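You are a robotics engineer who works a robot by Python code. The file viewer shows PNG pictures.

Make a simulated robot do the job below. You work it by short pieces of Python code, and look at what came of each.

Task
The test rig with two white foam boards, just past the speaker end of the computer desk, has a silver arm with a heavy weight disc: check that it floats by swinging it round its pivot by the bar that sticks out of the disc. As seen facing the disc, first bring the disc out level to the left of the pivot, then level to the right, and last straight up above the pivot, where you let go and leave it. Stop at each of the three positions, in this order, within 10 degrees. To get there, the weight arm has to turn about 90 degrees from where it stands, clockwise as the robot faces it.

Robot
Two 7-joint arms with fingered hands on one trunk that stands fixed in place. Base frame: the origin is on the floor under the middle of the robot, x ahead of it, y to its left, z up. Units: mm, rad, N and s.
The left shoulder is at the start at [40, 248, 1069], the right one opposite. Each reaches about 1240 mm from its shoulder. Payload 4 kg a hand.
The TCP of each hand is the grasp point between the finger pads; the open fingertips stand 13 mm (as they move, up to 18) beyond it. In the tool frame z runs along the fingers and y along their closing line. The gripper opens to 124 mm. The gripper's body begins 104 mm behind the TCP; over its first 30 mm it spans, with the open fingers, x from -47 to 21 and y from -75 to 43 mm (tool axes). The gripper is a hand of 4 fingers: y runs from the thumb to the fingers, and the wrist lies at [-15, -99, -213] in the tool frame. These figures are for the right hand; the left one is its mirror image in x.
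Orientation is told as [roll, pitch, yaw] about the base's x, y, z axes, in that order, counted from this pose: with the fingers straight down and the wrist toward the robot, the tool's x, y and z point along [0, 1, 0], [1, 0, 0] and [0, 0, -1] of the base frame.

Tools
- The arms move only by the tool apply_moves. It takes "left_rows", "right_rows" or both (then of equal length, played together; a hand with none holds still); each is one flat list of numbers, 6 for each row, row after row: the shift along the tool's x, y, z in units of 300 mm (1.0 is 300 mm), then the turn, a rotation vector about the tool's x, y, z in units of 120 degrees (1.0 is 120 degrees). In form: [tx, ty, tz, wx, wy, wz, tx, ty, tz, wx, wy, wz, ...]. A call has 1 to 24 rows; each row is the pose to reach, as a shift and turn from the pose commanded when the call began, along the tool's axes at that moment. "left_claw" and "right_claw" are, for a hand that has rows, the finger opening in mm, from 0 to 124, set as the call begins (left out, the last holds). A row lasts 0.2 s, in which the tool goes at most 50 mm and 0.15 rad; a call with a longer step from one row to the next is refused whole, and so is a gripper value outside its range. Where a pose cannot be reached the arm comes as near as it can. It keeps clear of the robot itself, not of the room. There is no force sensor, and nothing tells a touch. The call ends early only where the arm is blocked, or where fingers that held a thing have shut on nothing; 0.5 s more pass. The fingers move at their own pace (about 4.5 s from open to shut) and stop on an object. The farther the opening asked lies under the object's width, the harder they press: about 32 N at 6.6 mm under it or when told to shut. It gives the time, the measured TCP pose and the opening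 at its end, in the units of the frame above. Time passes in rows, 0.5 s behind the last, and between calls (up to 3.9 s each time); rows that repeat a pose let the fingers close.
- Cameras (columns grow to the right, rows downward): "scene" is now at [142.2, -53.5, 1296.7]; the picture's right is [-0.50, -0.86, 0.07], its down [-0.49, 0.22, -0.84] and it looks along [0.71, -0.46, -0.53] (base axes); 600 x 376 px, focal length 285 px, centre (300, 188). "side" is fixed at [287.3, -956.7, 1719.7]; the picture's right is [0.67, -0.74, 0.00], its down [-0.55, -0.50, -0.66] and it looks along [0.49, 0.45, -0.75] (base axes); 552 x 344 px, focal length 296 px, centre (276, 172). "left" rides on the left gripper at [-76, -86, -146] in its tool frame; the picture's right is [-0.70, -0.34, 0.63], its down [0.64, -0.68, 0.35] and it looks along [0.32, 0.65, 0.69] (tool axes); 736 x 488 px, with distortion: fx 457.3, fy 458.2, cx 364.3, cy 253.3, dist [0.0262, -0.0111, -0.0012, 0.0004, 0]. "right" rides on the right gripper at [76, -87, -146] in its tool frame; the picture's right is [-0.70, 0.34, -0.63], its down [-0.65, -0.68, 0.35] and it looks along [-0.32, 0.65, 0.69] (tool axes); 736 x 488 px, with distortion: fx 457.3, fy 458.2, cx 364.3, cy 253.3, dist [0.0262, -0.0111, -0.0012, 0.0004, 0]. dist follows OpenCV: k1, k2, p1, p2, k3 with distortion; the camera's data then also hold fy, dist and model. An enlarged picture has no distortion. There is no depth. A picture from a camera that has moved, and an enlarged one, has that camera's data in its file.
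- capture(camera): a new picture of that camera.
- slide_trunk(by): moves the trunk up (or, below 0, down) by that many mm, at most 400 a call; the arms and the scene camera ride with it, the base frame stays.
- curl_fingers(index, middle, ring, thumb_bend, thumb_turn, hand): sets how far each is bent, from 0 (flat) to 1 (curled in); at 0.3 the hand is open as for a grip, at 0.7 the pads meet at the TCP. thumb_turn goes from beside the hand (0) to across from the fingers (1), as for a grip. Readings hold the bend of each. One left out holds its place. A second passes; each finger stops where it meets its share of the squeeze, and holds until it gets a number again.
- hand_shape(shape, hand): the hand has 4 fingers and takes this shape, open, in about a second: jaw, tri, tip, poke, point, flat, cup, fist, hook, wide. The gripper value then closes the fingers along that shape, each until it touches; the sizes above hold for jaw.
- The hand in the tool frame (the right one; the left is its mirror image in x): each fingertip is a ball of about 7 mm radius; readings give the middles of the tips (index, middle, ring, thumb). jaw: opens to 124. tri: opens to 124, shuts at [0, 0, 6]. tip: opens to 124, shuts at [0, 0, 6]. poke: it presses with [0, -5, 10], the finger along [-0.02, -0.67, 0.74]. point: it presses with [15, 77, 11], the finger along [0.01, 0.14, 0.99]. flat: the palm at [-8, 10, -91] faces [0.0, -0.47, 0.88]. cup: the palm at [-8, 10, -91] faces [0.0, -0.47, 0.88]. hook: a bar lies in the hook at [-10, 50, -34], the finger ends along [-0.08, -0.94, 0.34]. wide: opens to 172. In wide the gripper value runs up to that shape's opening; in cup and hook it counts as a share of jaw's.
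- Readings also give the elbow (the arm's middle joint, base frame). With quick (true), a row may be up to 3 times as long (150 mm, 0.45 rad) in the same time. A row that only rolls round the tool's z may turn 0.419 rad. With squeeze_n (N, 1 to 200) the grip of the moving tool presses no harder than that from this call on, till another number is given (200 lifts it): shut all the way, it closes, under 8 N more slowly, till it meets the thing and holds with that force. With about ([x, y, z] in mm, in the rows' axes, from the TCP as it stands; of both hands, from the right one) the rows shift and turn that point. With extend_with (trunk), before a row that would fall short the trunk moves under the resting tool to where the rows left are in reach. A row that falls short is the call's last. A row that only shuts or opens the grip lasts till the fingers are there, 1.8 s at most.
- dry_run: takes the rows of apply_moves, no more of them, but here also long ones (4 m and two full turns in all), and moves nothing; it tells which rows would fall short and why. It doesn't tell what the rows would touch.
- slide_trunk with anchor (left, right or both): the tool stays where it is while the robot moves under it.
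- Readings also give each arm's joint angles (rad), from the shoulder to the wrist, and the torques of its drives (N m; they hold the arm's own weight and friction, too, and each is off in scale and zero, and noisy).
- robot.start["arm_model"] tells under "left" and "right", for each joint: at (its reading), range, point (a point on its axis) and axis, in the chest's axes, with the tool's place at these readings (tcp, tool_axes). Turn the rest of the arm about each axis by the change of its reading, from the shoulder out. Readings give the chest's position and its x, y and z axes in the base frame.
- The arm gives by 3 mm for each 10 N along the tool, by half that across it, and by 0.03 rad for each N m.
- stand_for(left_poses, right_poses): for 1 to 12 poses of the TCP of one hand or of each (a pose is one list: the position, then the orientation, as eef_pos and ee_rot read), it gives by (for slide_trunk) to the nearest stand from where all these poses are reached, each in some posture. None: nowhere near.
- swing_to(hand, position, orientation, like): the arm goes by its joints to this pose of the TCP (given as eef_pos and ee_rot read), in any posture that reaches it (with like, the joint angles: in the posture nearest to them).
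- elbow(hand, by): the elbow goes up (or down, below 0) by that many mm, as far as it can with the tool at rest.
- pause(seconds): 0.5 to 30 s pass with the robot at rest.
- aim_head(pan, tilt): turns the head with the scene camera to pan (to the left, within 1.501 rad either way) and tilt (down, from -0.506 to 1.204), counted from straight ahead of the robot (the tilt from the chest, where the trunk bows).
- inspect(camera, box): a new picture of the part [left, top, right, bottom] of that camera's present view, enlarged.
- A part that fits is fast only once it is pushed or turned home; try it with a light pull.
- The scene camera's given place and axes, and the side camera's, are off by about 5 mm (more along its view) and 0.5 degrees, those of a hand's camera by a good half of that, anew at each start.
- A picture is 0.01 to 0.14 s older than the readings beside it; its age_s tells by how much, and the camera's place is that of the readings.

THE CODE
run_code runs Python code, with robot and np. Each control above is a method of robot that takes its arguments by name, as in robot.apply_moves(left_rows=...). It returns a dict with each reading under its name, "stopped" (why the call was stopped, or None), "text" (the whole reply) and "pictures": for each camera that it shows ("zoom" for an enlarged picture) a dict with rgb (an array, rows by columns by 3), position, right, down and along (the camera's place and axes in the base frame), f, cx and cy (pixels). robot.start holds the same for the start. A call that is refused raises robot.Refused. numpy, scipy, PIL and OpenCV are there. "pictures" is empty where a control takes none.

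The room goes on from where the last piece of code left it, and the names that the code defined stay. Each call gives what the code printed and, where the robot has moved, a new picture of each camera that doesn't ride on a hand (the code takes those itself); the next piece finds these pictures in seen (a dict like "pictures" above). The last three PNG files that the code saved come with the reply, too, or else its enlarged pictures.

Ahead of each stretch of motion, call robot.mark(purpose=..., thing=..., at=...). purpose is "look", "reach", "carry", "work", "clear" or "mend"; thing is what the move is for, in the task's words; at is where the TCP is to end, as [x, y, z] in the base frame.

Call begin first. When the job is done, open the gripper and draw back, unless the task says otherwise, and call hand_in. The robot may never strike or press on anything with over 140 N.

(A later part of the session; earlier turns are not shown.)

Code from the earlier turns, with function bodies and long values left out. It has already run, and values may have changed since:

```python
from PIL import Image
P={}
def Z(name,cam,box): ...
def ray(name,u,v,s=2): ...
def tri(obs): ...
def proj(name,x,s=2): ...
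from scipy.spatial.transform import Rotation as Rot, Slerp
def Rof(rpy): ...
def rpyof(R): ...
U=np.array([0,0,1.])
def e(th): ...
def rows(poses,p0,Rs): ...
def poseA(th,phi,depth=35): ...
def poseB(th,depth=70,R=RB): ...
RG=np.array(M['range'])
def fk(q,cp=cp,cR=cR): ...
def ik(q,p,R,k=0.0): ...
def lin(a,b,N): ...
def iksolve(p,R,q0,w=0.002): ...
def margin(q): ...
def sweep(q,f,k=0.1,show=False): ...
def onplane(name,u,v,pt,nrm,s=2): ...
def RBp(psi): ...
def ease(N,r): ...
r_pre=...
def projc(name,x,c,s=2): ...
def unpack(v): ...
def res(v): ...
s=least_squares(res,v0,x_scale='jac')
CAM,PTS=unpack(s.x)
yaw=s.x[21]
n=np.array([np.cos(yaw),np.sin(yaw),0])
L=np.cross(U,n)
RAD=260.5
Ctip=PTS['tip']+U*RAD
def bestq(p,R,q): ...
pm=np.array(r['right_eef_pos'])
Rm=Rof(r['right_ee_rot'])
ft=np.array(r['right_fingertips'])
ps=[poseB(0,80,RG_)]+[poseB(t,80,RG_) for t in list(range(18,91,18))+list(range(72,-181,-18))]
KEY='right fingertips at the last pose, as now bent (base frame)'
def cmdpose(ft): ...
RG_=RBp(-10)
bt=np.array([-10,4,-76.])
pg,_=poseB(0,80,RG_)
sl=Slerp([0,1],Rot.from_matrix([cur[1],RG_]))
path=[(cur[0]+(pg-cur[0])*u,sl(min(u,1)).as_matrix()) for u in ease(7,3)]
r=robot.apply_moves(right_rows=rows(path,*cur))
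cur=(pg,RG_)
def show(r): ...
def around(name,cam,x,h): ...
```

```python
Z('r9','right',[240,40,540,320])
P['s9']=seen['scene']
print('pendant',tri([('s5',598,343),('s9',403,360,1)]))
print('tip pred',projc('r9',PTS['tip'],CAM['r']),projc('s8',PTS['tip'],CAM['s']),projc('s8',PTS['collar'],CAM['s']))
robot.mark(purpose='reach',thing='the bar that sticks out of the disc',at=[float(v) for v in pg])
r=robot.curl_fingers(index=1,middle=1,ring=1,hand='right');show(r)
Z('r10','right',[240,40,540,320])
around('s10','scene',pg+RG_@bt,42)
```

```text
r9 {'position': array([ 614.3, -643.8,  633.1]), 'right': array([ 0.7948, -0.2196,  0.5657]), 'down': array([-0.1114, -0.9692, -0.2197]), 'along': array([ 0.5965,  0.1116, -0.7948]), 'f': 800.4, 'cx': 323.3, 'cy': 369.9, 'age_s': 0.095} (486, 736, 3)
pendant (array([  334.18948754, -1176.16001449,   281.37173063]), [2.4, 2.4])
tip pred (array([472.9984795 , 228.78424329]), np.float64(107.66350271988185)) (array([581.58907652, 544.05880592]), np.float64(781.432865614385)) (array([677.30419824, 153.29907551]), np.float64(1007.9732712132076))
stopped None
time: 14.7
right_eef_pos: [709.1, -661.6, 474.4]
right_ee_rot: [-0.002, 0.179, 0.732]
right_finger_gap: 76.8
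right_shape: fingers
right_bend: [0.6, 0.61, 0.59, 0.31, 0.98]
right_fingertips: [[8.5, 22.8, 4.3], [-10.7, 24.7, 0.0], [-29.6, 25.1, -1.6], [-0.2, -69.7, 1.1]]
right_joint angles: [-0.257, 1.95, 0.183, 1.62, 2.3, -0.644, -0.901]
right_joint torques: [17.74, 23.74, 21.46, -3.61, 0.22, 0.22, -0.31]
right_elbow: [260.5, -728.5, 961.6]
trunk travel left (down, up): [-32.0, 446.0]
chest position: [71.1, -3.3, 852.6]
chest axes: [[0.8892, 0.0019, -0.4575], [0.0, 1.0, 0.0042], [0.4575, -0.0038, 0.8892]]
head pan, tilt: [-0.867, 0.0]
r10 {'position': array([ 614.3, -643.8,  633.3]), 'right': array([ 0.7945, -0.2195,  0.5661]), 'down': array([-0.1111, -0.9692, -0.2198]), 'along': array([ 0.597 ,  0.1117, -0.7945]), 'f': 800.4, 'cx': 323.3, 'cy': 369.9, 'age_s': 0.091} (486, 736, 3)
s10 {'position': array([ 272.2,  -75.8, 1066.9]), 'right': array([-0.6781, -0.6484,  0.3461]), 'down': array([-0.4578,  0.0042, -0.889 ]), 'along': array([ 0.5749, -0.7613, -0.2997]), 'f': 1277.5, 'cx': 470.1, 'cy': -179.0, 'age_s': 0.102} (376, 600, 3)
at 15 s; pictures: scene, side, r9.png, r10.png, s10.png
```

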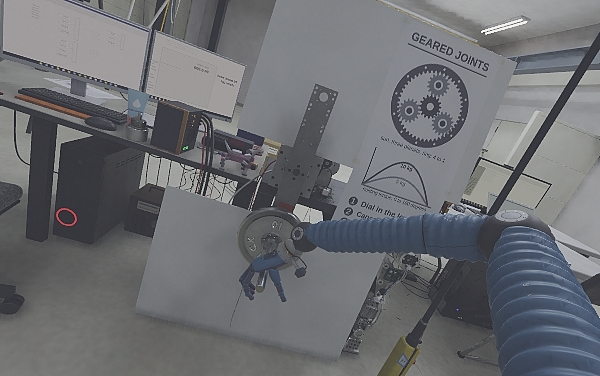

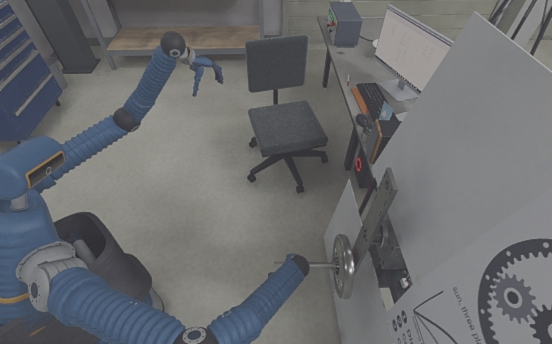

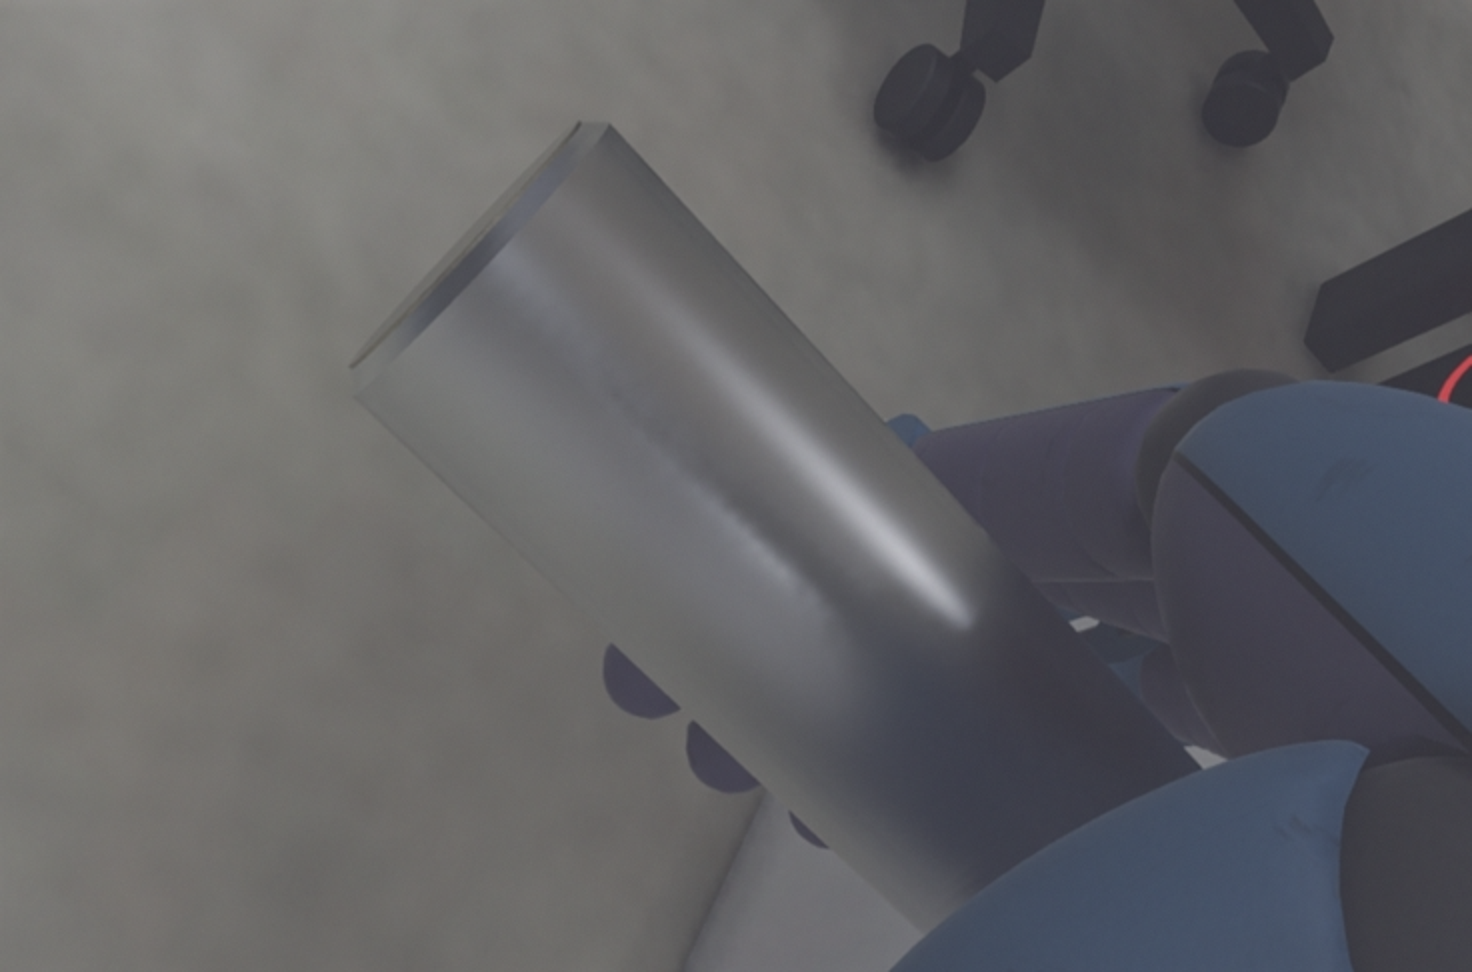

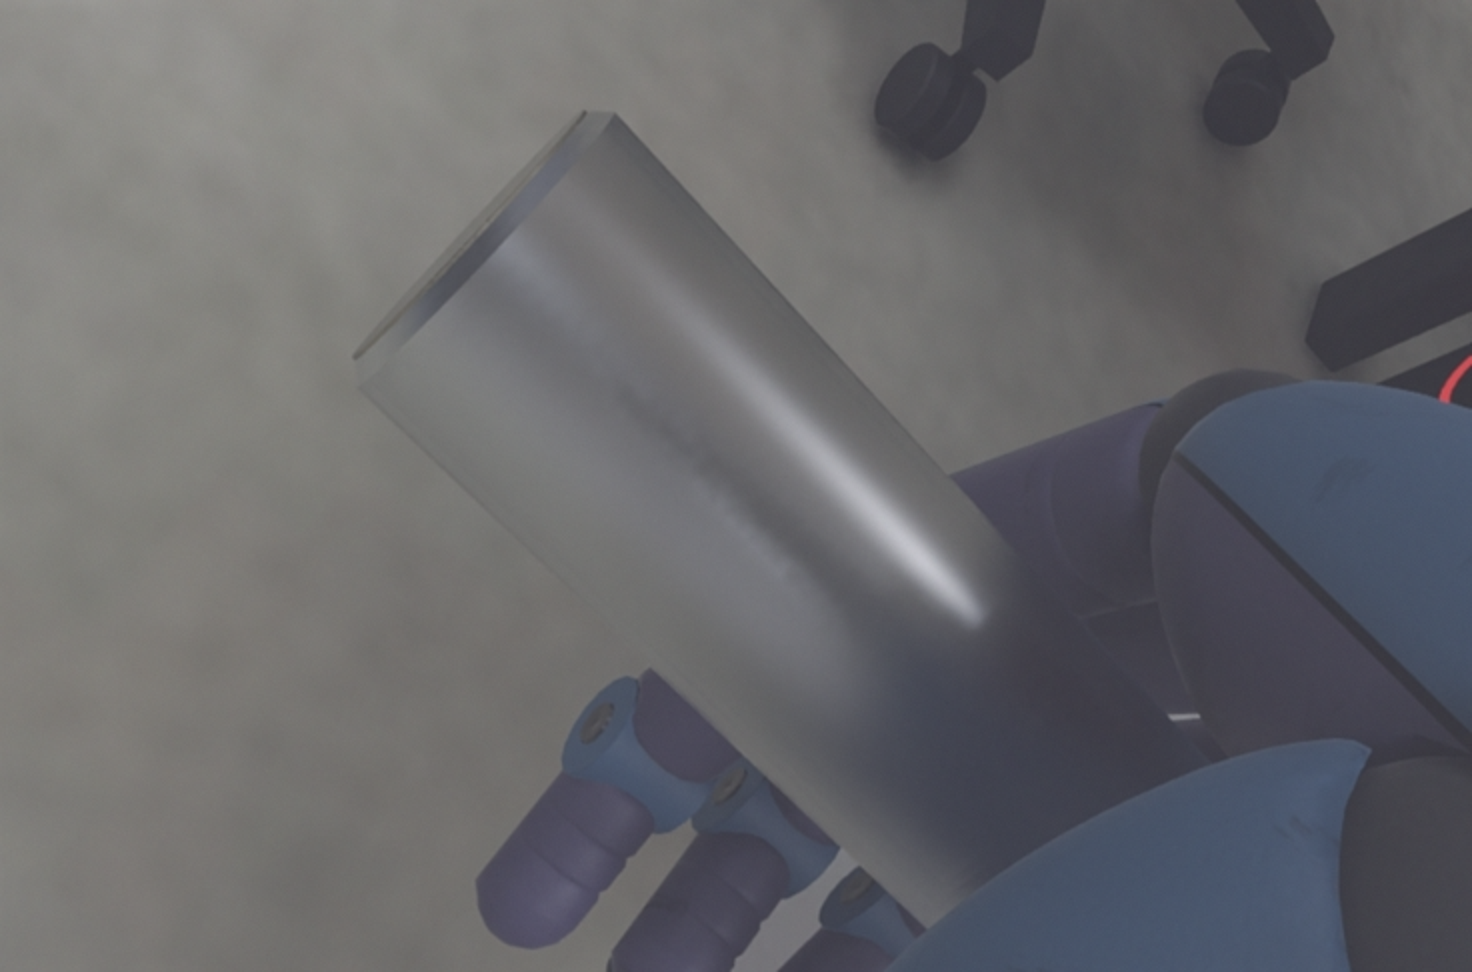

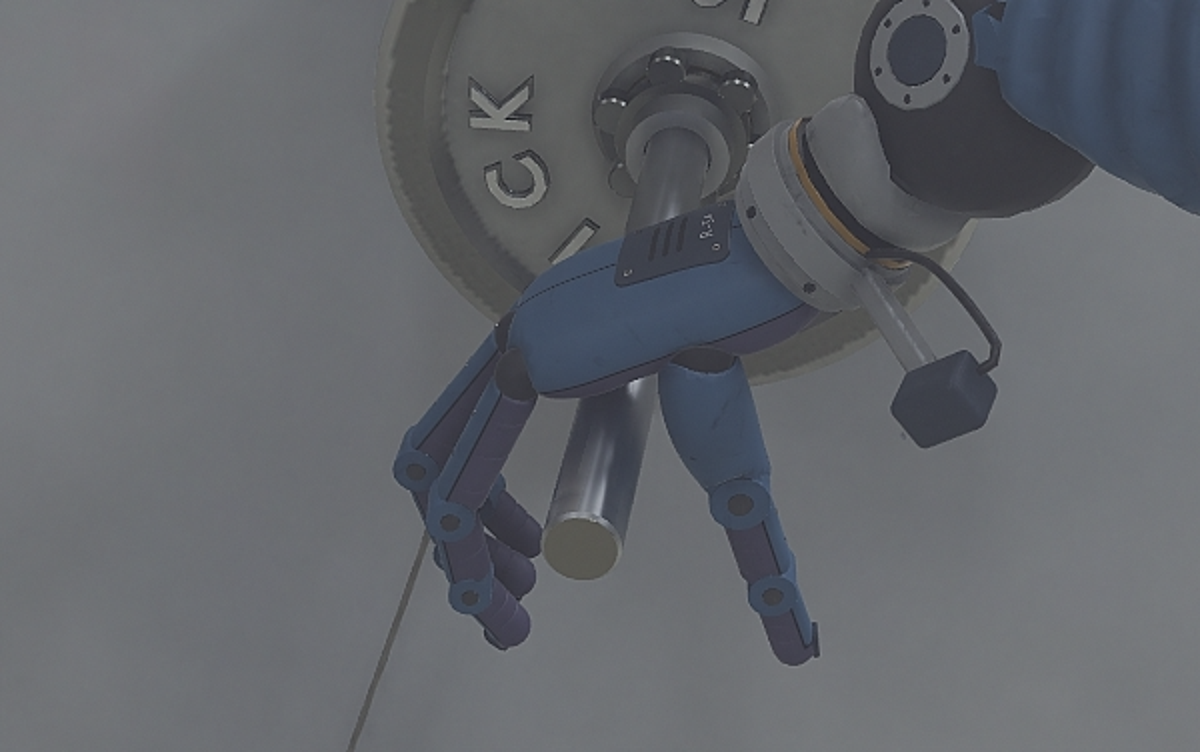

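```python
r=robot.capture(camera='right');print(r['text'])
Z('r10','right',[240,40,600,360])
around('s10','scene',pg+RG_@bt,32)
```

```text
taken
r10 {'position': array([ 614.3, -643.8,  633.3]), 'right': array([ 0.7945, -0.2195,  0.5661]), 'down': array([-0.1111, -0.9692, -0.2198]), 'along': array([ 0.597 ,  0.1117, -0.7945]), 'f': 700.0, 'cx': 283.7, 'cy': 323.4, 'age_s': 0.091} (486, 736, 3)
s10 {'position': array([ 272.2,  -75.8, 1066.9]), 'right': array([-0.6781, -0.6484,  0.3461]), 'down': array([-0.4578,  0.0042, -0.889 ]), 'along': array([ 0.5749, -0.7613, -0.2997]), 'f': 1676.7, 'cx': 523.2, 'cy': -293.8, 'age_s': 0.102} (376, 600, 3)
at 15 s; pictures: r10.png, s10.png
```

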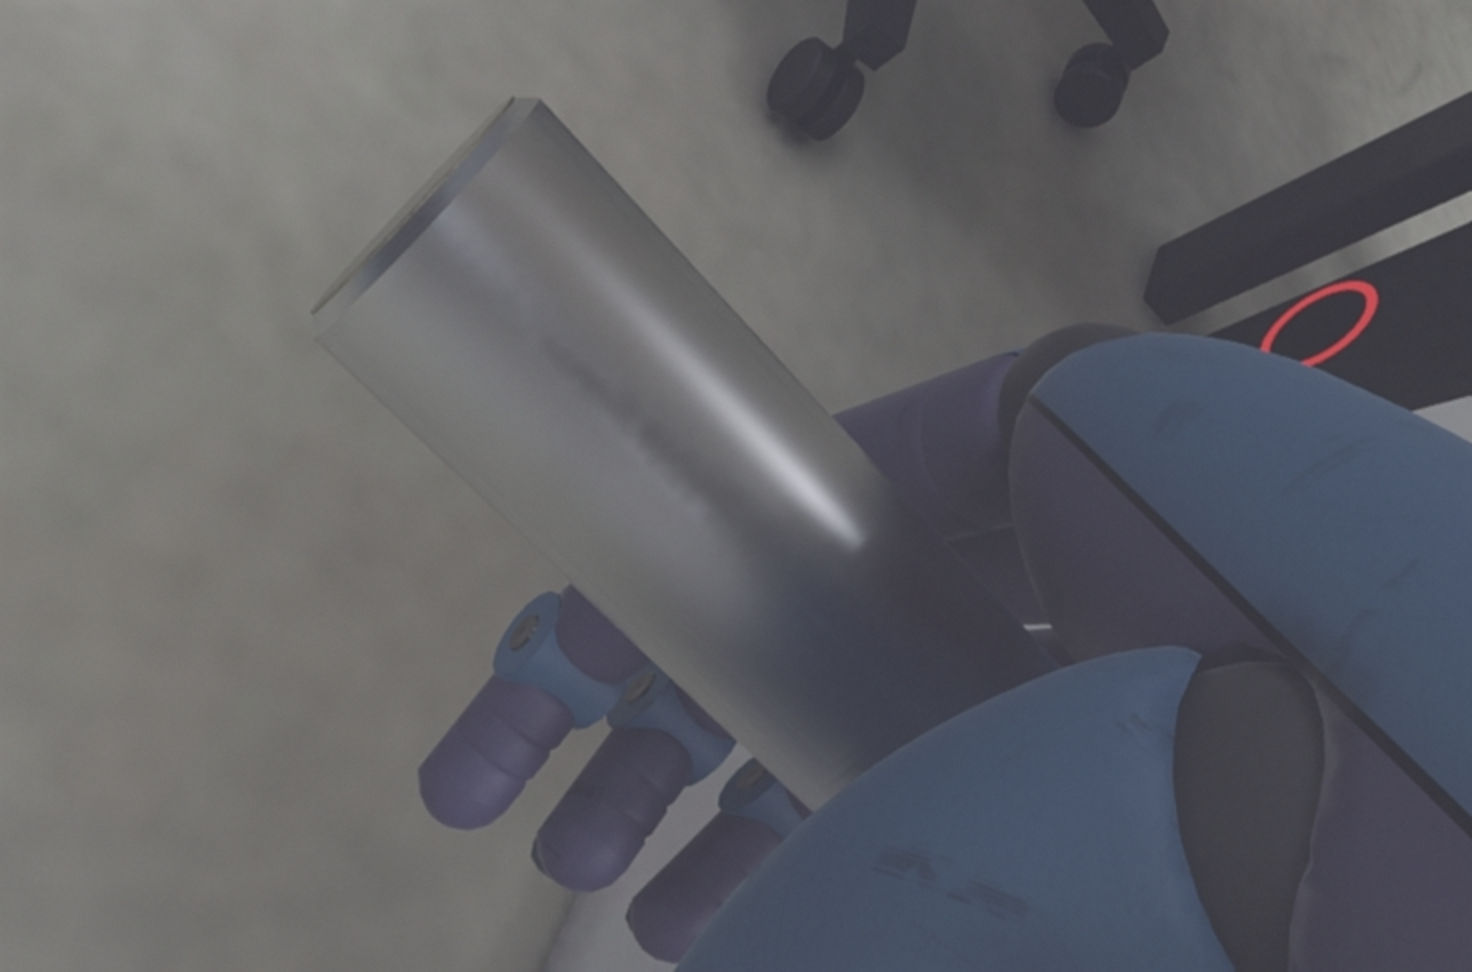

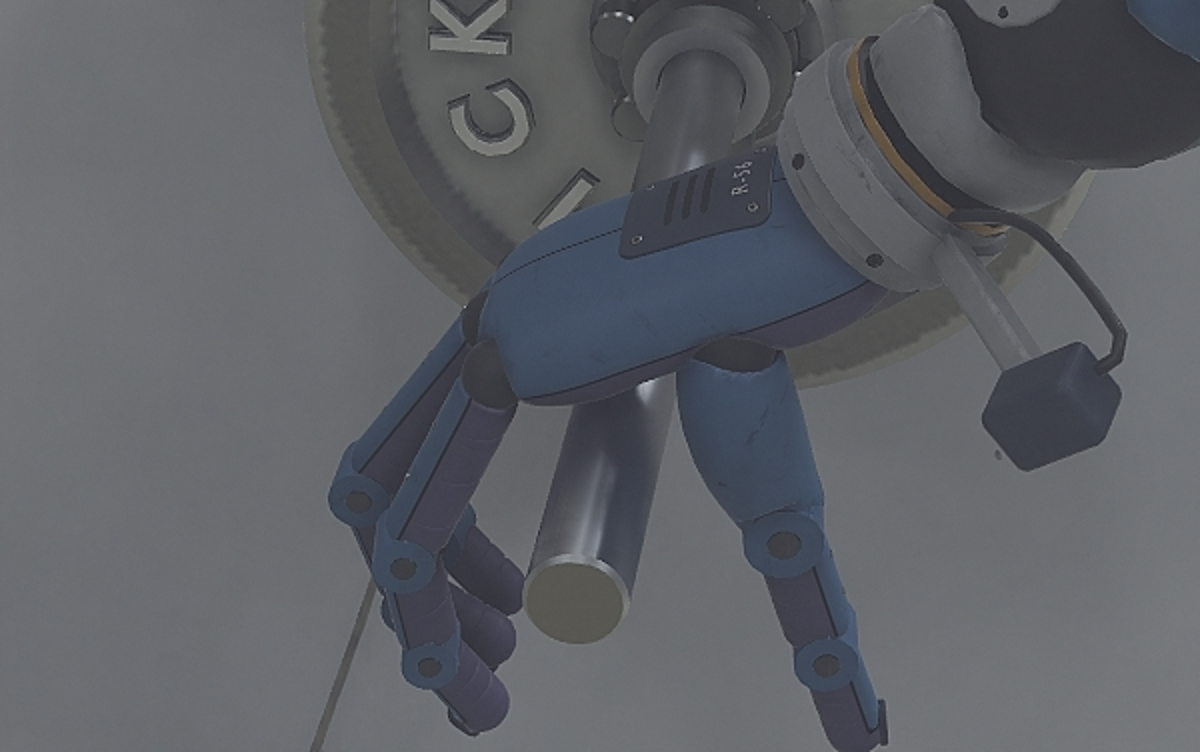

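```python
r=robot.pause(seconds=2);show(r)
Z('r11','right',[240,40,600,360])
around('s11','scene',pg+RG_@bt,32)
```

```text
stopped None
time: 16.7
right_eef_pos: [709.1, -661.6, 474.4]
right_ee_rot: [-0.002, 0.179, 0.732]
right_finger_gap: 42.1
right_shape: fingers
right_bend: [0.87, 0.91, 0.88, 0.32, 0.98]
right_fingertips: [[1.5, -24.9, -36.2], [-10.1, -20.6, -48.4], [-22.4, -25.9, -47.1], [-0.2, -69.7, 1.1]]
right_joint angles: [-0.257, 1.95, 0.183, 1.62, 2.3, -0.644, -0.901]
right_joint torques: [18.3, 23.59, 21.09, -3.51, 0.3, 0.28, -0.14]
right_elbow: [260.5, -728.5, 961.6]
trunk travel left (down, up): [-32.0, 446.0]
chest position: [71.1, -3.3, 852.6]
chest axes: [[0.8892, 0.0019, -0.4575], [0.0, 1.0, 0.0042], [0.4575, -0.0038, 0.8892]]
head pan, tilt: [-0.867, 0.0]
r11 {'position': array([ 614.3, -643.8,  633.2]), 'right': array([ 0.7945, -0.2195,  0.5661]), 'down': array([-0.1111, -0.9692, -0.2198]), 'along': array([ 0.597 ,  0.1116, -0.7944]), 'f': 700.0, 'cx': 283.7, 'cy': 323.4, 'age_s': 0.119} (486, 736, 3)
s11 {'position': array([ 272.2,  -75.8, 1066.9]), 'right': array([-0.6781, -0.6484,  0.3461]), 'down': array([-0.4578,  0.0042, -0.889 ]), 'along': array([ 0.5749, -0.7613, -0.2997]), 'f': 1676.7, 'cx': 523.2, 'cy': -293.8, 'age_s': 0.096} (376, 600, 3)
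at 17 s; pictures: scene, side, r11.png, s11.png
```

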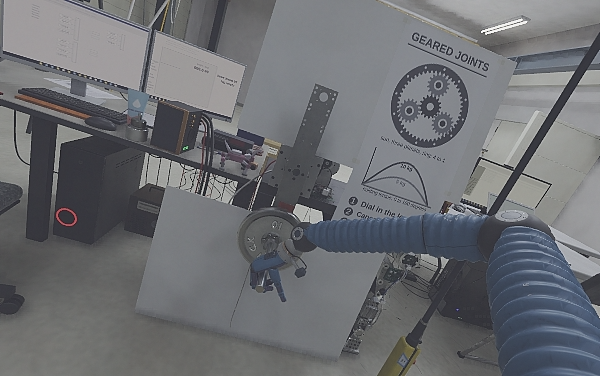

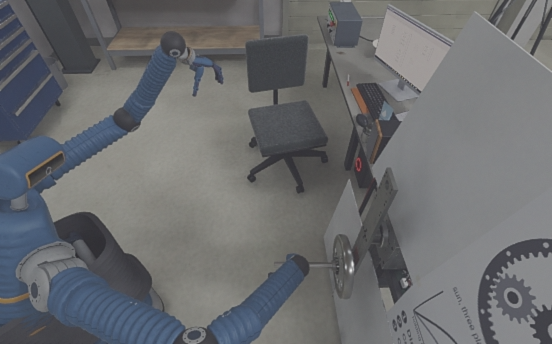

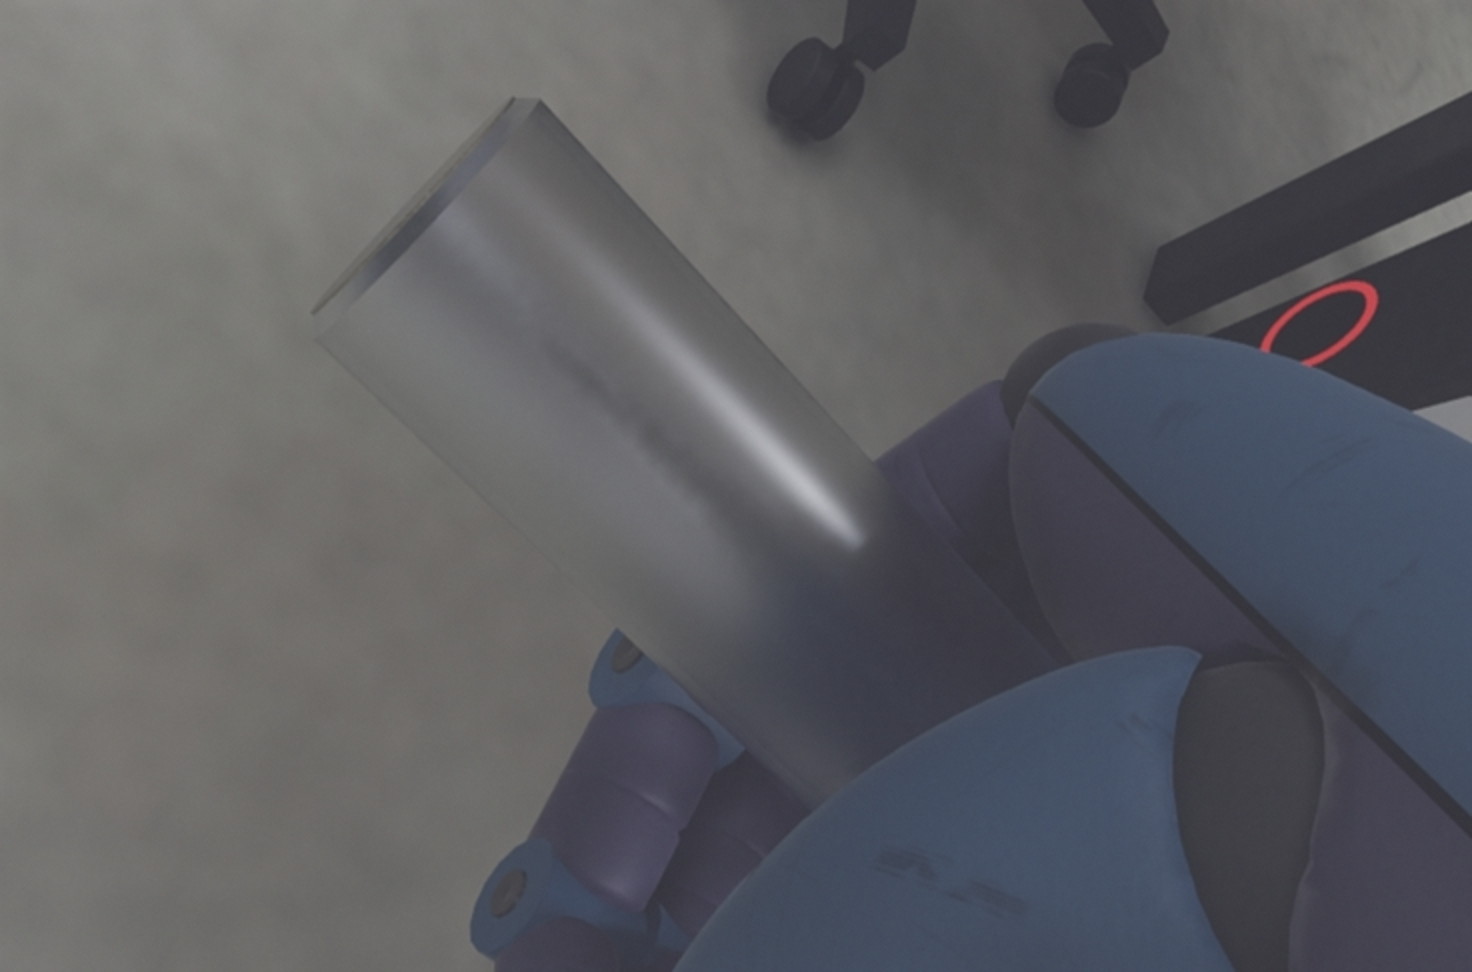

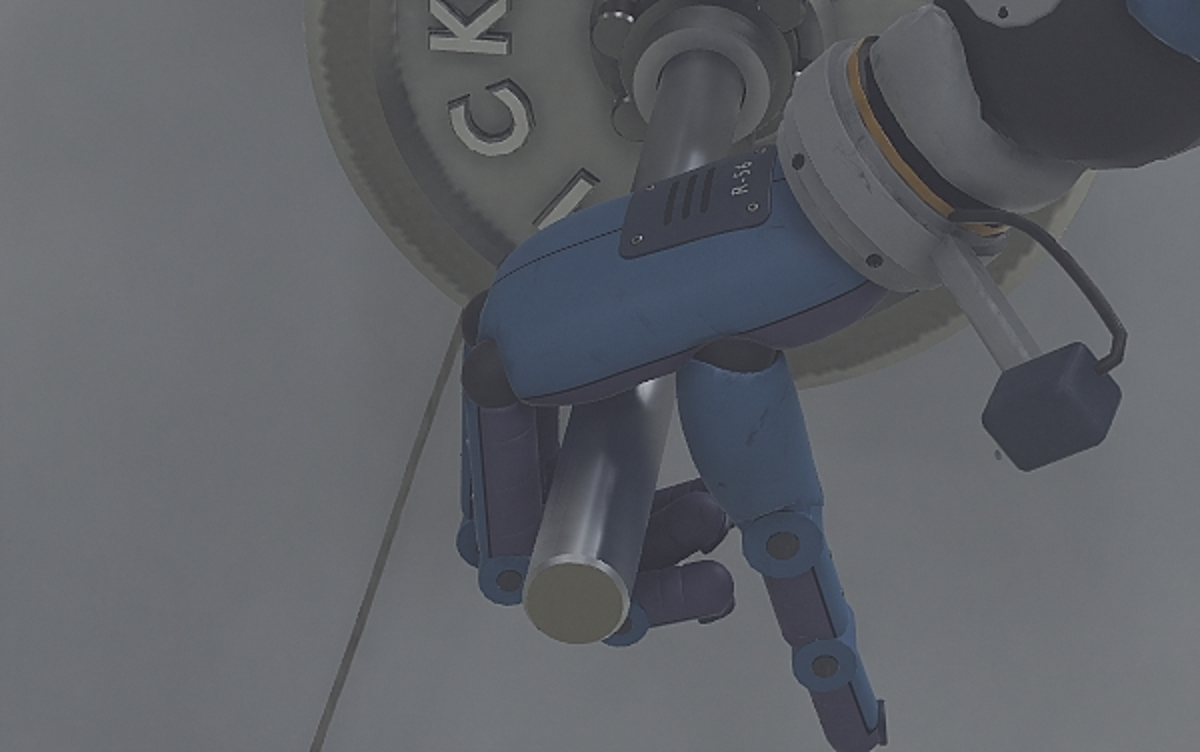

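```python
r=robot.pause(seconds=1.5);show(r)
Z('r12','right',[240,40,600,360])
around('s12','scene',pg+RG_@bt,32)
```

```text
stopped None
time: 18.2
right_eef_pos: [709.1, -661.7, 474.4]
right_ee_rot: [-0.002, 0.179, 0.732]
right_finger_gap: 57.5
right_shape: fingers
right_bend: [0.92, 0.99, 0.97, 0.32, 0.98]
right_fingertips: [[2.3, -21.0, -53.4], [-9.9, -13.3, -68.4], [-23.5, -21.7, -69.1], [-0.2, -69.7, 1.1]]
right_joint angles: [-0.257, 1.95, 0.183, 1.62, 2.3, -0.644, -0.901]
right_joint torques: [18.12, 23.33, 20.66, -3.25, 0.37, 0.19, -0.04]
right_elbow: [260.5, -728.5, 961.6]
trunk travel left (down, up): [-32.0, 446.0]
chest position: [71.1, -3.3, 852.6]
chest axes: [[0.8892, 0.0019, -0.4575], [0.0, 1.0, 0.0042], [0.4575, -0.0038, 0.8892]]
head pan, tilt: [-0.867, 0.0]
r12 {'position': array([ 614.3, -643.9,  633.2]), 'right': array([ 0.7946, -0.2194,  0.5661]), 'down': array([-0.111 , -0.9692, -0.2197]), 'along': array([ 0.5969,  0.1117, -0.7945]), 'f': 700.0, 'cx': 283.7, 'cy': 323.4, 'age_s': 0.114} (486, 736, 3)
s12 {'position': array([ 272.2,  -75.9, 1066.9]), 'right': array([-0.6781, -0.6484,  0.3461]), 'down': array([-0.4578,  0.0043, -0.889 ]), 'along': array([ 0.5749, -0.7613, -0.2997]), 'f': 1676.7, 'cx': 523.2, 'cy': -293.8, 'age_s': 0.092} (376, 600, 3)
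at 18 s; pictures: scene, side, r12.png, s12.png
```

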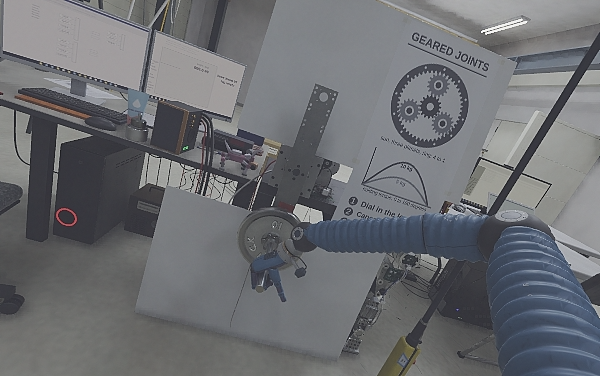

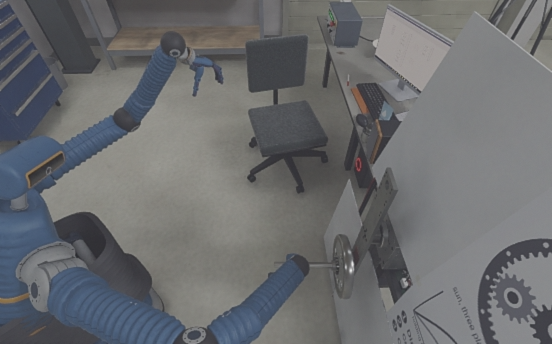

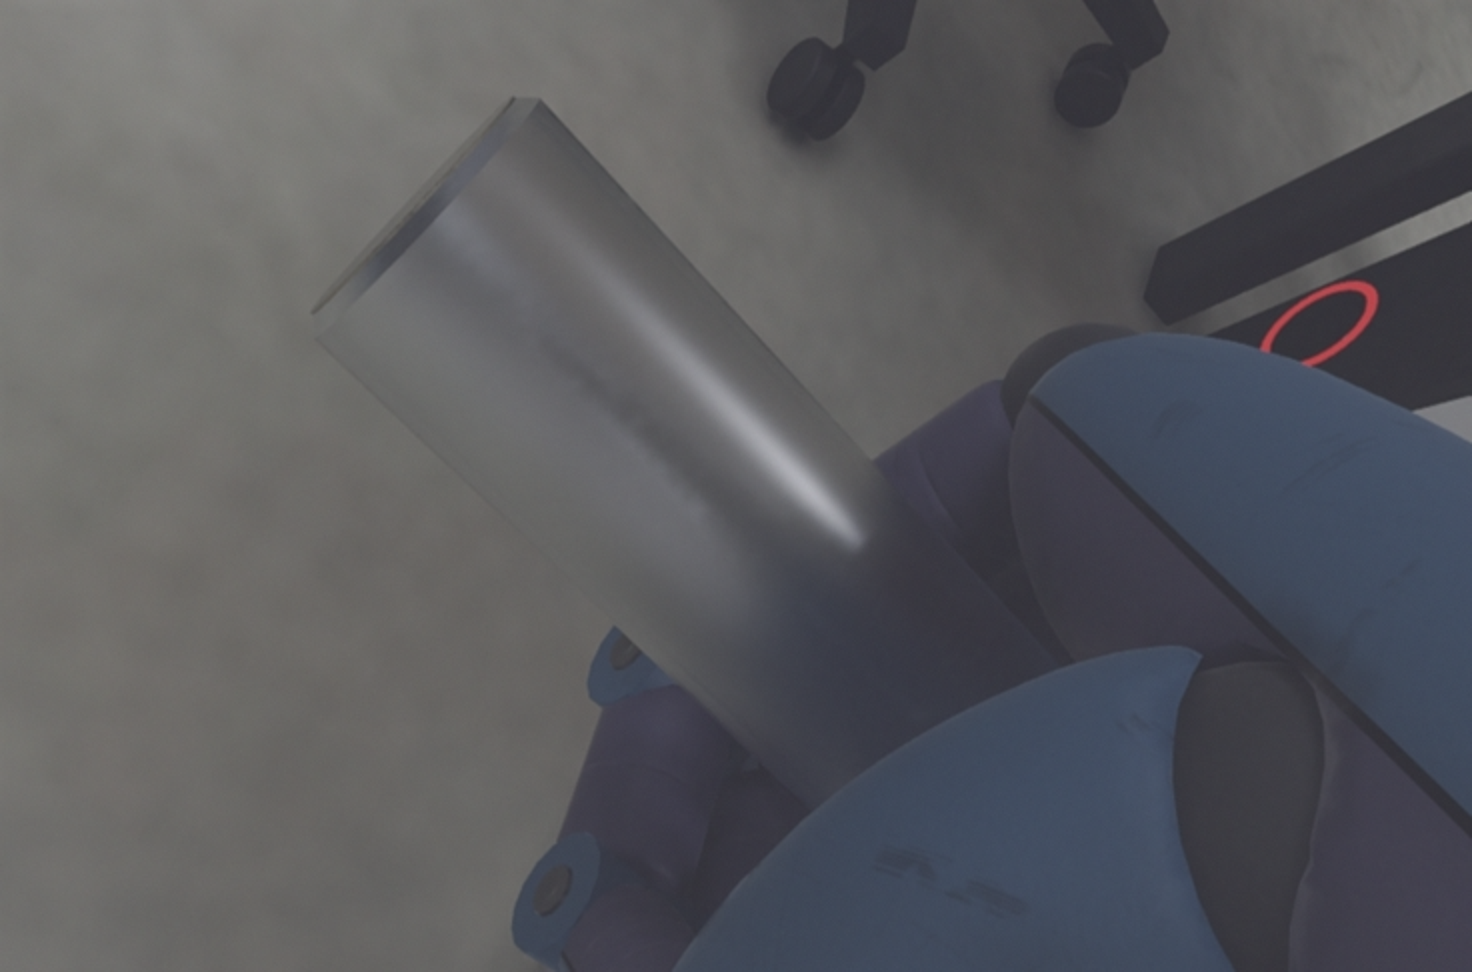

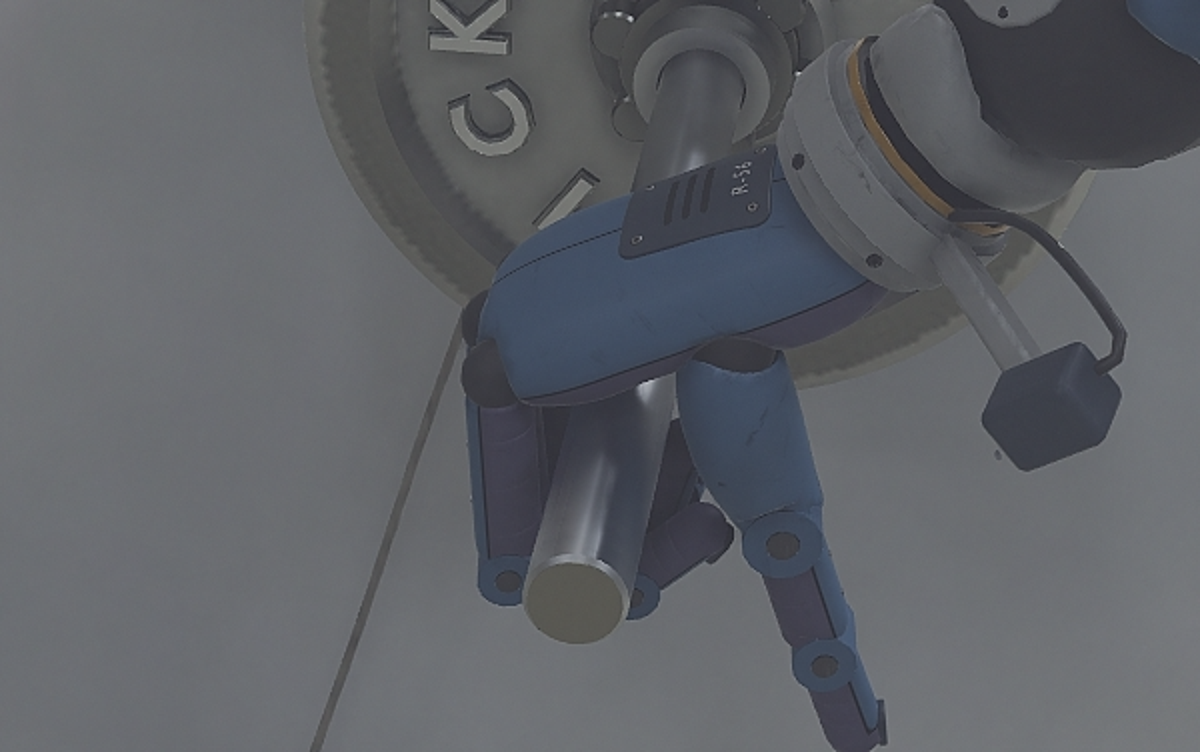

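```python
bt0=bt.copy();bt1=np.array([-10,5,-73.])
def hp(th,b=bt1): return Ctip+RAD*e(th)+n*80-RG_@b,RG_
path=[hp(91*u,bt0+(bt1-bt0)*min(1,u*4)) for u in ease(19,5)]
dr=robot.dry_run(right_rows=rows(path,*cur))['text'];print(dr)
assert dr.startswith('every')
robot.mark(purpose='work',thing='the bar that sticks out of the disc',at=[float(v) for v in path[-1][0]])
r=robot.apply_moves(right_rows=rows(path,*cur));cur=path[-1];show(r)
Z('r13','right',[200,20,600,380])
around('s13','scene',PTS['pivot']+L*80-n*100,110)
around('s14','scene',cur[0]+RG_@bt1,40)
```

```text
every row is in reach
right fingertips at the last pose, as now bent (base frame): [[893.0, -494.0, 799.0], [909.0, -495.0, 813.0], [911.0, -511.0, 815.0], [852.0, -533.0, 755.0]]
stopped None
time: 22.6
right_eef_pos: [903.1, -487.9, 742.2]
right_ee_rot: [0.0, 0.173, 0.735]
right_finger_gap: 78.5
right_shape: fingers
right_bend: [1.0, 1.0, 1.0, 0.32, 0.98]
right_fingertips: [[4.2, -9.0, -70.0], [-10.7, -11.1, -69.9], [-24.6, -12.6, -75.9], [-0.2, -69.7, 1.1]]
right_joint angles: [-0.372, 2.304, 0.646, 1.358, 2.363, -0.958, -0.597]
right_joint torques: [28.73, 16.32, 24.88, -7.7, 0.49, 0.89, -0.29]
right_elbow: [392.8, -620.7, 1055.7]
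right joints allow a turn about the tool's z of: [2.793, -1.571]
trunk travel left (down, up): [-32.0, 446.0]
chest position: [72.3, -3.6, 853.0]
chest axes: [[0.8881, 0.0014, -0.4596], [0.0002, 1.0, 0.0034], [0.4596, -0.0031, 0.8881]]
head pan, tilt: [-0.867, 0.0]
r13 {'position': array([ 806.8, -470.4,  900.3]), 'right': array([ 0.7943, -0.2232,  0.565 ]), 'down': array([-0.1124, -0.968 , -0.2243]), 'along': array([ 0.5971,  0.1147, -0.794 ]), 'f': 622.6, 'cx': 320.1, 'cy': 314.4, 'age_s': 0.091} (486, 736, 3)
s13 {'position': array([ 273.6,  -75.4, 1065.6]), 'right': array([-0.6775, -0.648 ,  0.3479]), 'down': array([-0.4598,  0.0039, -0.888 ]), 'along': array([ 0.5741, -0.7616, -0.3006]), 'f': 487.8, 'cx': 349.6, 'cy': 218.8, 'age_s': 0.091} (376, 600, 3)
s14 {'position': array([ 273.6,  -75.4, 1065.6]), 'right': array([-0.6775, -0.648 ,  0.3479]), 'down': array([-0.4598,  0.0039, -0.888 ]), 'along': array([ 0.5741, -0.7616, -0.3006]), 'f': 1341.3, 'cx': 765.3, 'cy': 329.0, 'age_s': 0.091} (376, 600, 3)
at 23 s; pictures: scene, side, r13.png, s13.png, s14.png
```

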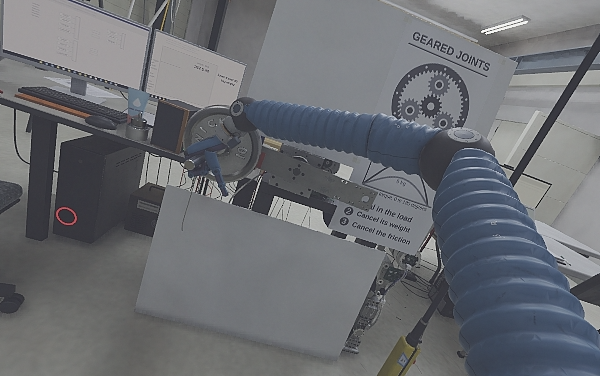

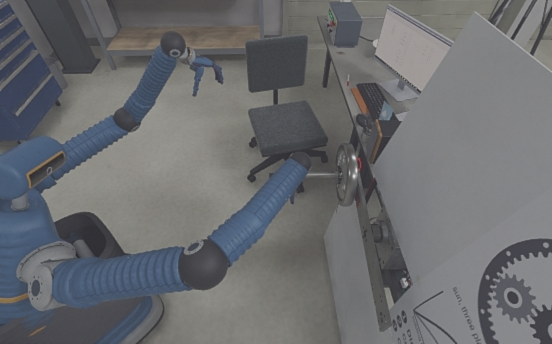

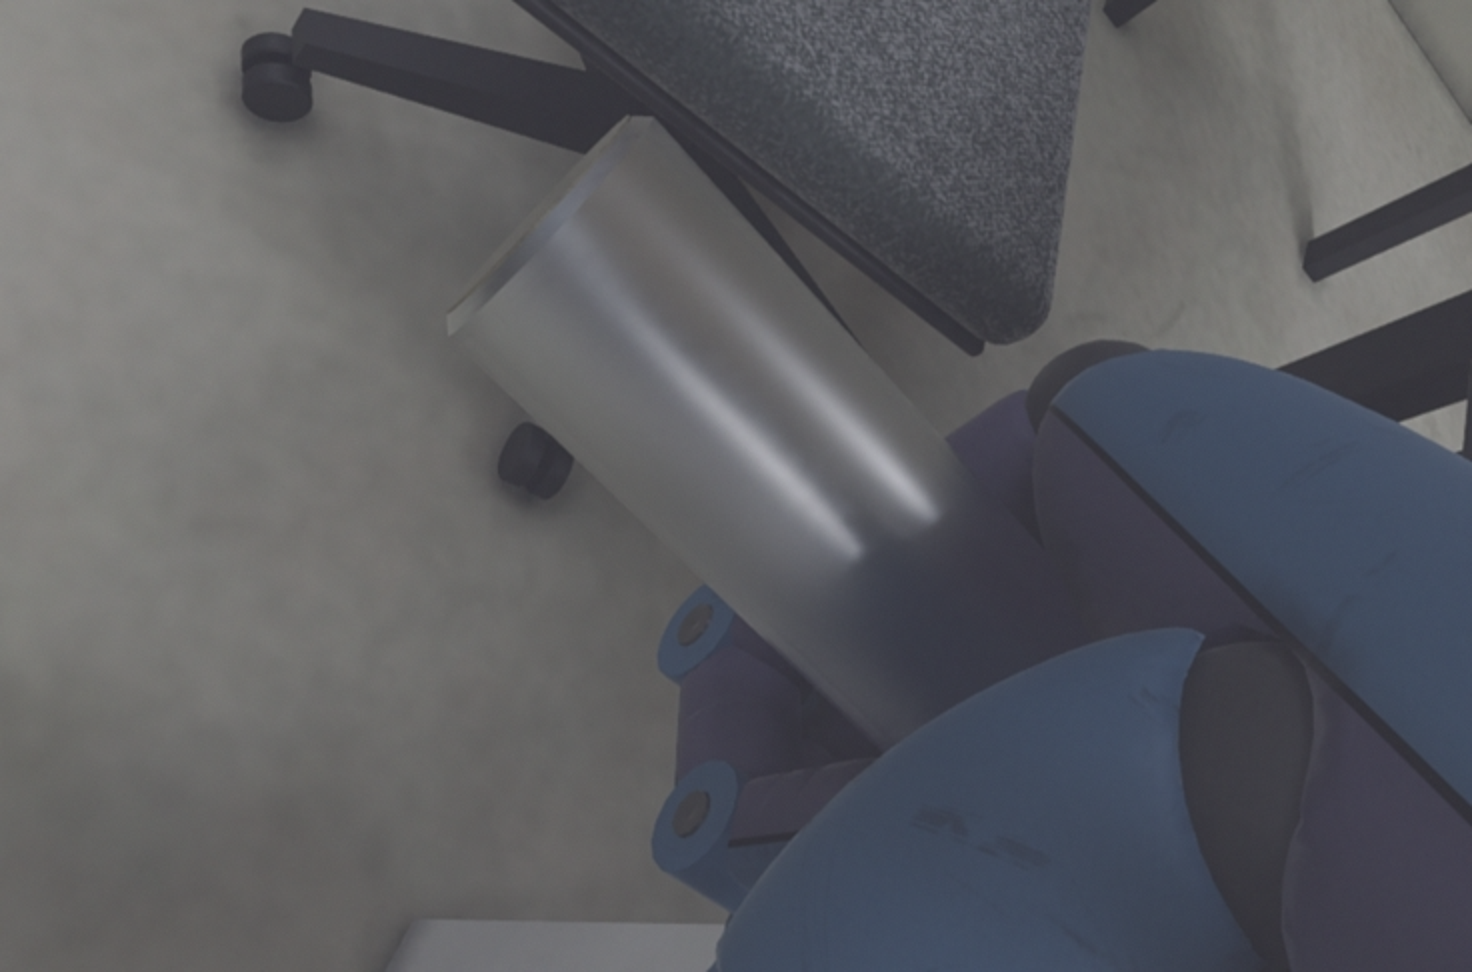

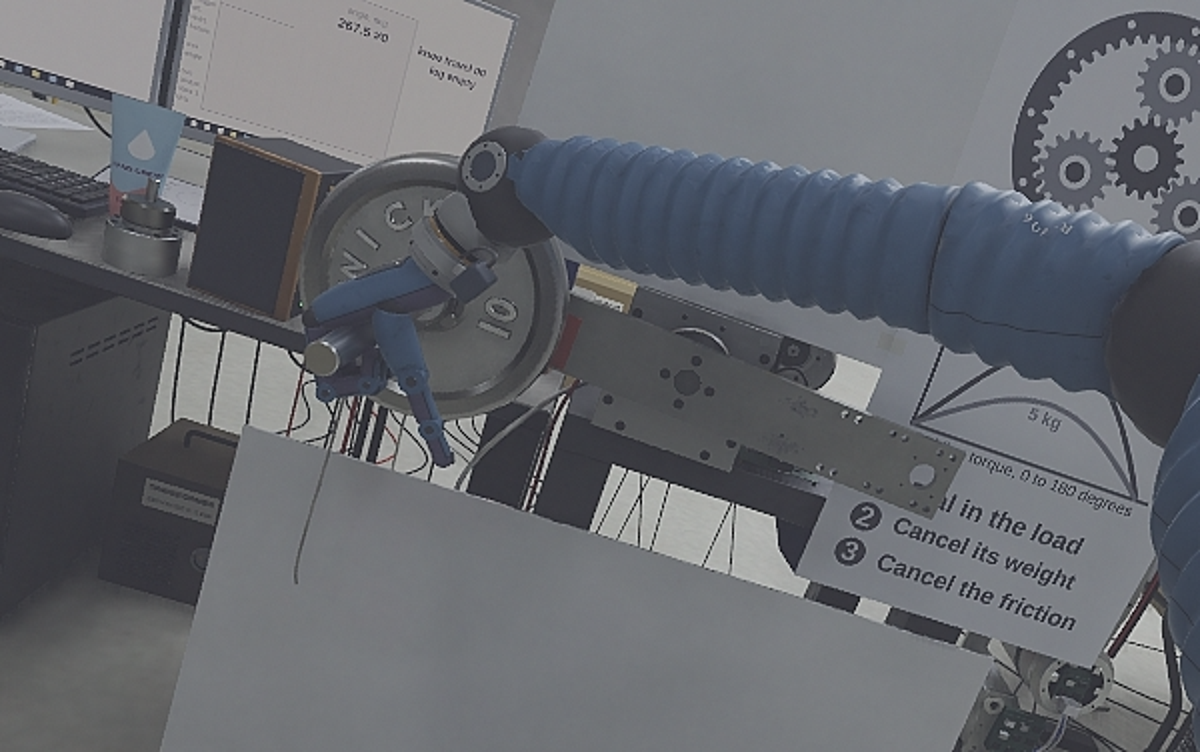

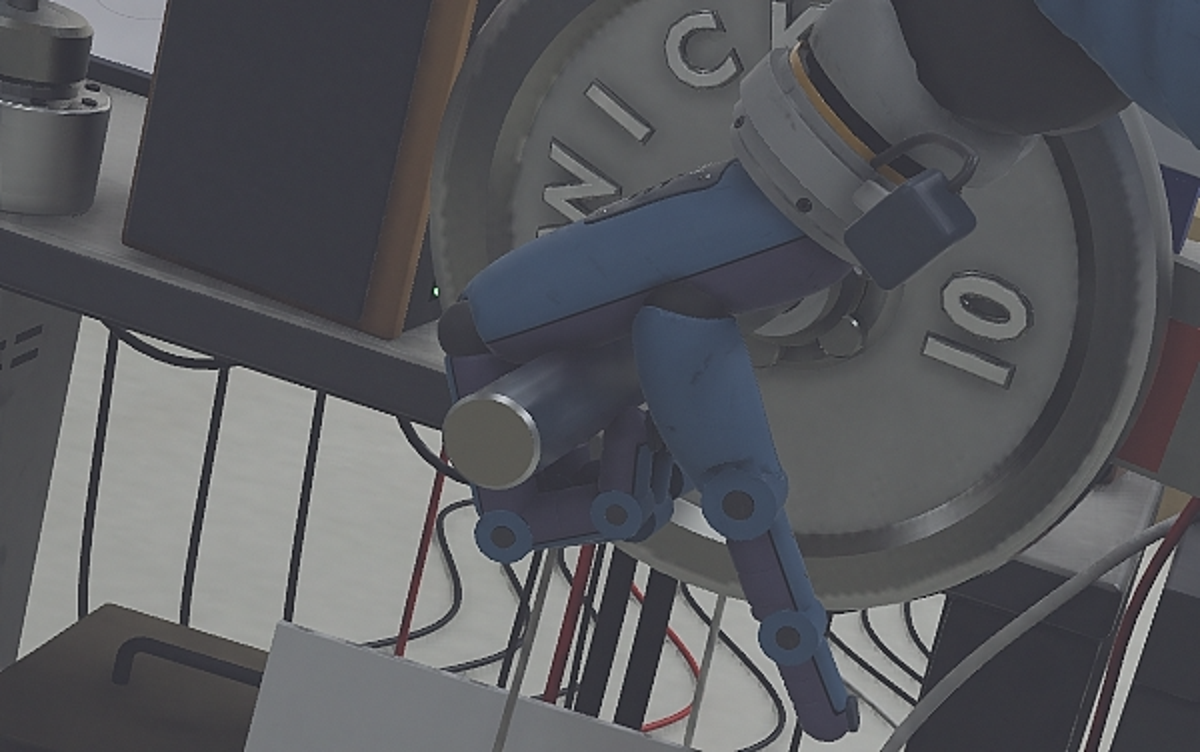

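```python
def rayc(name,u,v,s=2):
    p=P[name];c=CAM[name[0]];A=np.array([p['right'],p['down'],p['along']]).T
    d=A@Rot.from_rotvec(c[3:]).as_matrix()@np.array([((u+.5)/s-.5-p['cx'])/p['f'],((v+.5)/s-.5-p['cy'])/p['f'],1])
    return p['position']+A@c[:3],d
def hit(name,u,v,pt):
    o,d=rayc(name,u,v);return o+d*((pt-o)@n)/(d@n)
def ang(x,c): d=x-c;return np.degrees(np.arctan2(d@L,-d@U)),np.hypot(d@L,d@U)
pm=np.array(r['right_eef_pos']);Rm=Rof(r['right_ee_rot'])
x=hit('s14',491,442,Ctip);print('tip',ang(x,Ctip),'in tool',Rm.T@(x-pm),'cmd err',pm-cur[0])
print('tail hole',ang(hit('s13',923,475,PTS['pivot']),PTS['pivot']),'pivot off',hit('s13',687,382,PTS['pivot'])-PTS['pivot'])
r=robot.pause(seconds=1.5);show(r)
Z('s15','scene',[185,45,255,95]);around('s16','scene',cur[0]+RG_@bt1,40)
bt2=np.array([-10,8.5,-73.])
path=[hp(91-180*u,bt1+(bt2-bt1)*min(1,u*4)) for u in ease(24,5)]
print(np.linalg.norm(np.diff([p for p,_ in path],axis=0),axis=1).max())
print(robot.dry_run(right_rows=rows(path,*cur))['text'])
```

```text
tip (np.float64(92.46926568383346), np.float64(261.7510106089372)) in tool [ 70.84896908   5.00302135 -81.41758535] cmd err [ 0.54616041 -0.72756294 -1.58751905]
tail hole (np.float64(-88.01003712522275), np.float64(266.36366608956996)) pivot off [ 0.63556185  0.57102308 -0.0219502 ]
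stopped None
time: 24.5
right_eef_pos: [902.9, -487.9, 742.6]
right_ee_rot: [-0.003, 0.166, 0.735]
right_finger_gap: 78.3
right_shape: fingers
right_bend: [0.99, 1.0, 0.99, 0.32, 0.98]
right_fingertips: [[2.4, -6.8, -69.1], [-9.7, -12.1, -70.6], [-23.6, -13.0, -75.2], [-0.2, -69.7, 1.1]]
right_joint angles: [-0.372, 2.3, 0.646, 1.36, 2.363, -0.955, -0.599]
right_joint torques: [28.42, 17.36, 22.86, -7.75, 0.63, 0.68, -0.11]
right_elbow: [389.9, -621.0, 1057.3]
trunk travel left (down, up): [-32.0, 446.0]
chest position: [72.0, -3.6, 853.2]
chest axes: [[0.8884, 0.0016, -0.4591], [0.0, 1.0, 0.0034], [0.4591, -0.0031, 0.8884]]
head pan, tilt: [-0.867, 0.0]
s15 {'position': array([ 273.4,  -75. , 1065.8]), 'right': array([-0.6775, -0.6481,  0.3479]), 'down': array([-0.4595,  0.0036, -0.8882]), 'along': array([ 0.5743, -0.7616, -0.3002]), 'f': 2146.1, 'cx': 901.6, 'cy': 1075.4, 'age_s': 0.087} (376, 600, 3)
s16 {'position': array([ 273.4,  -75. , 1065.8]), 'right': array([-0.6775, -0.6481,  0.3479]), 'down': array([-0.4595,  0.0036, -0.8882]), 'along': array([ 0.5743, -0.7616, -0.3002]), 'f': 1341.3, 'cx': 765.3, 'cy': 324.3, 'age_s': 0.087} (376, 600, 3)
43.36213130584805
every row is in reach
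right fingertips at the last pose, as now bent (base frame): [[515.0, -832.0, 804.0], [519.0, -844.0, 806.0], [529.0, -855.0, 811.0], [462.0, -883.0, 746.0]]
at 24 s; pictures: scene, side, s15.png, s16.png
```

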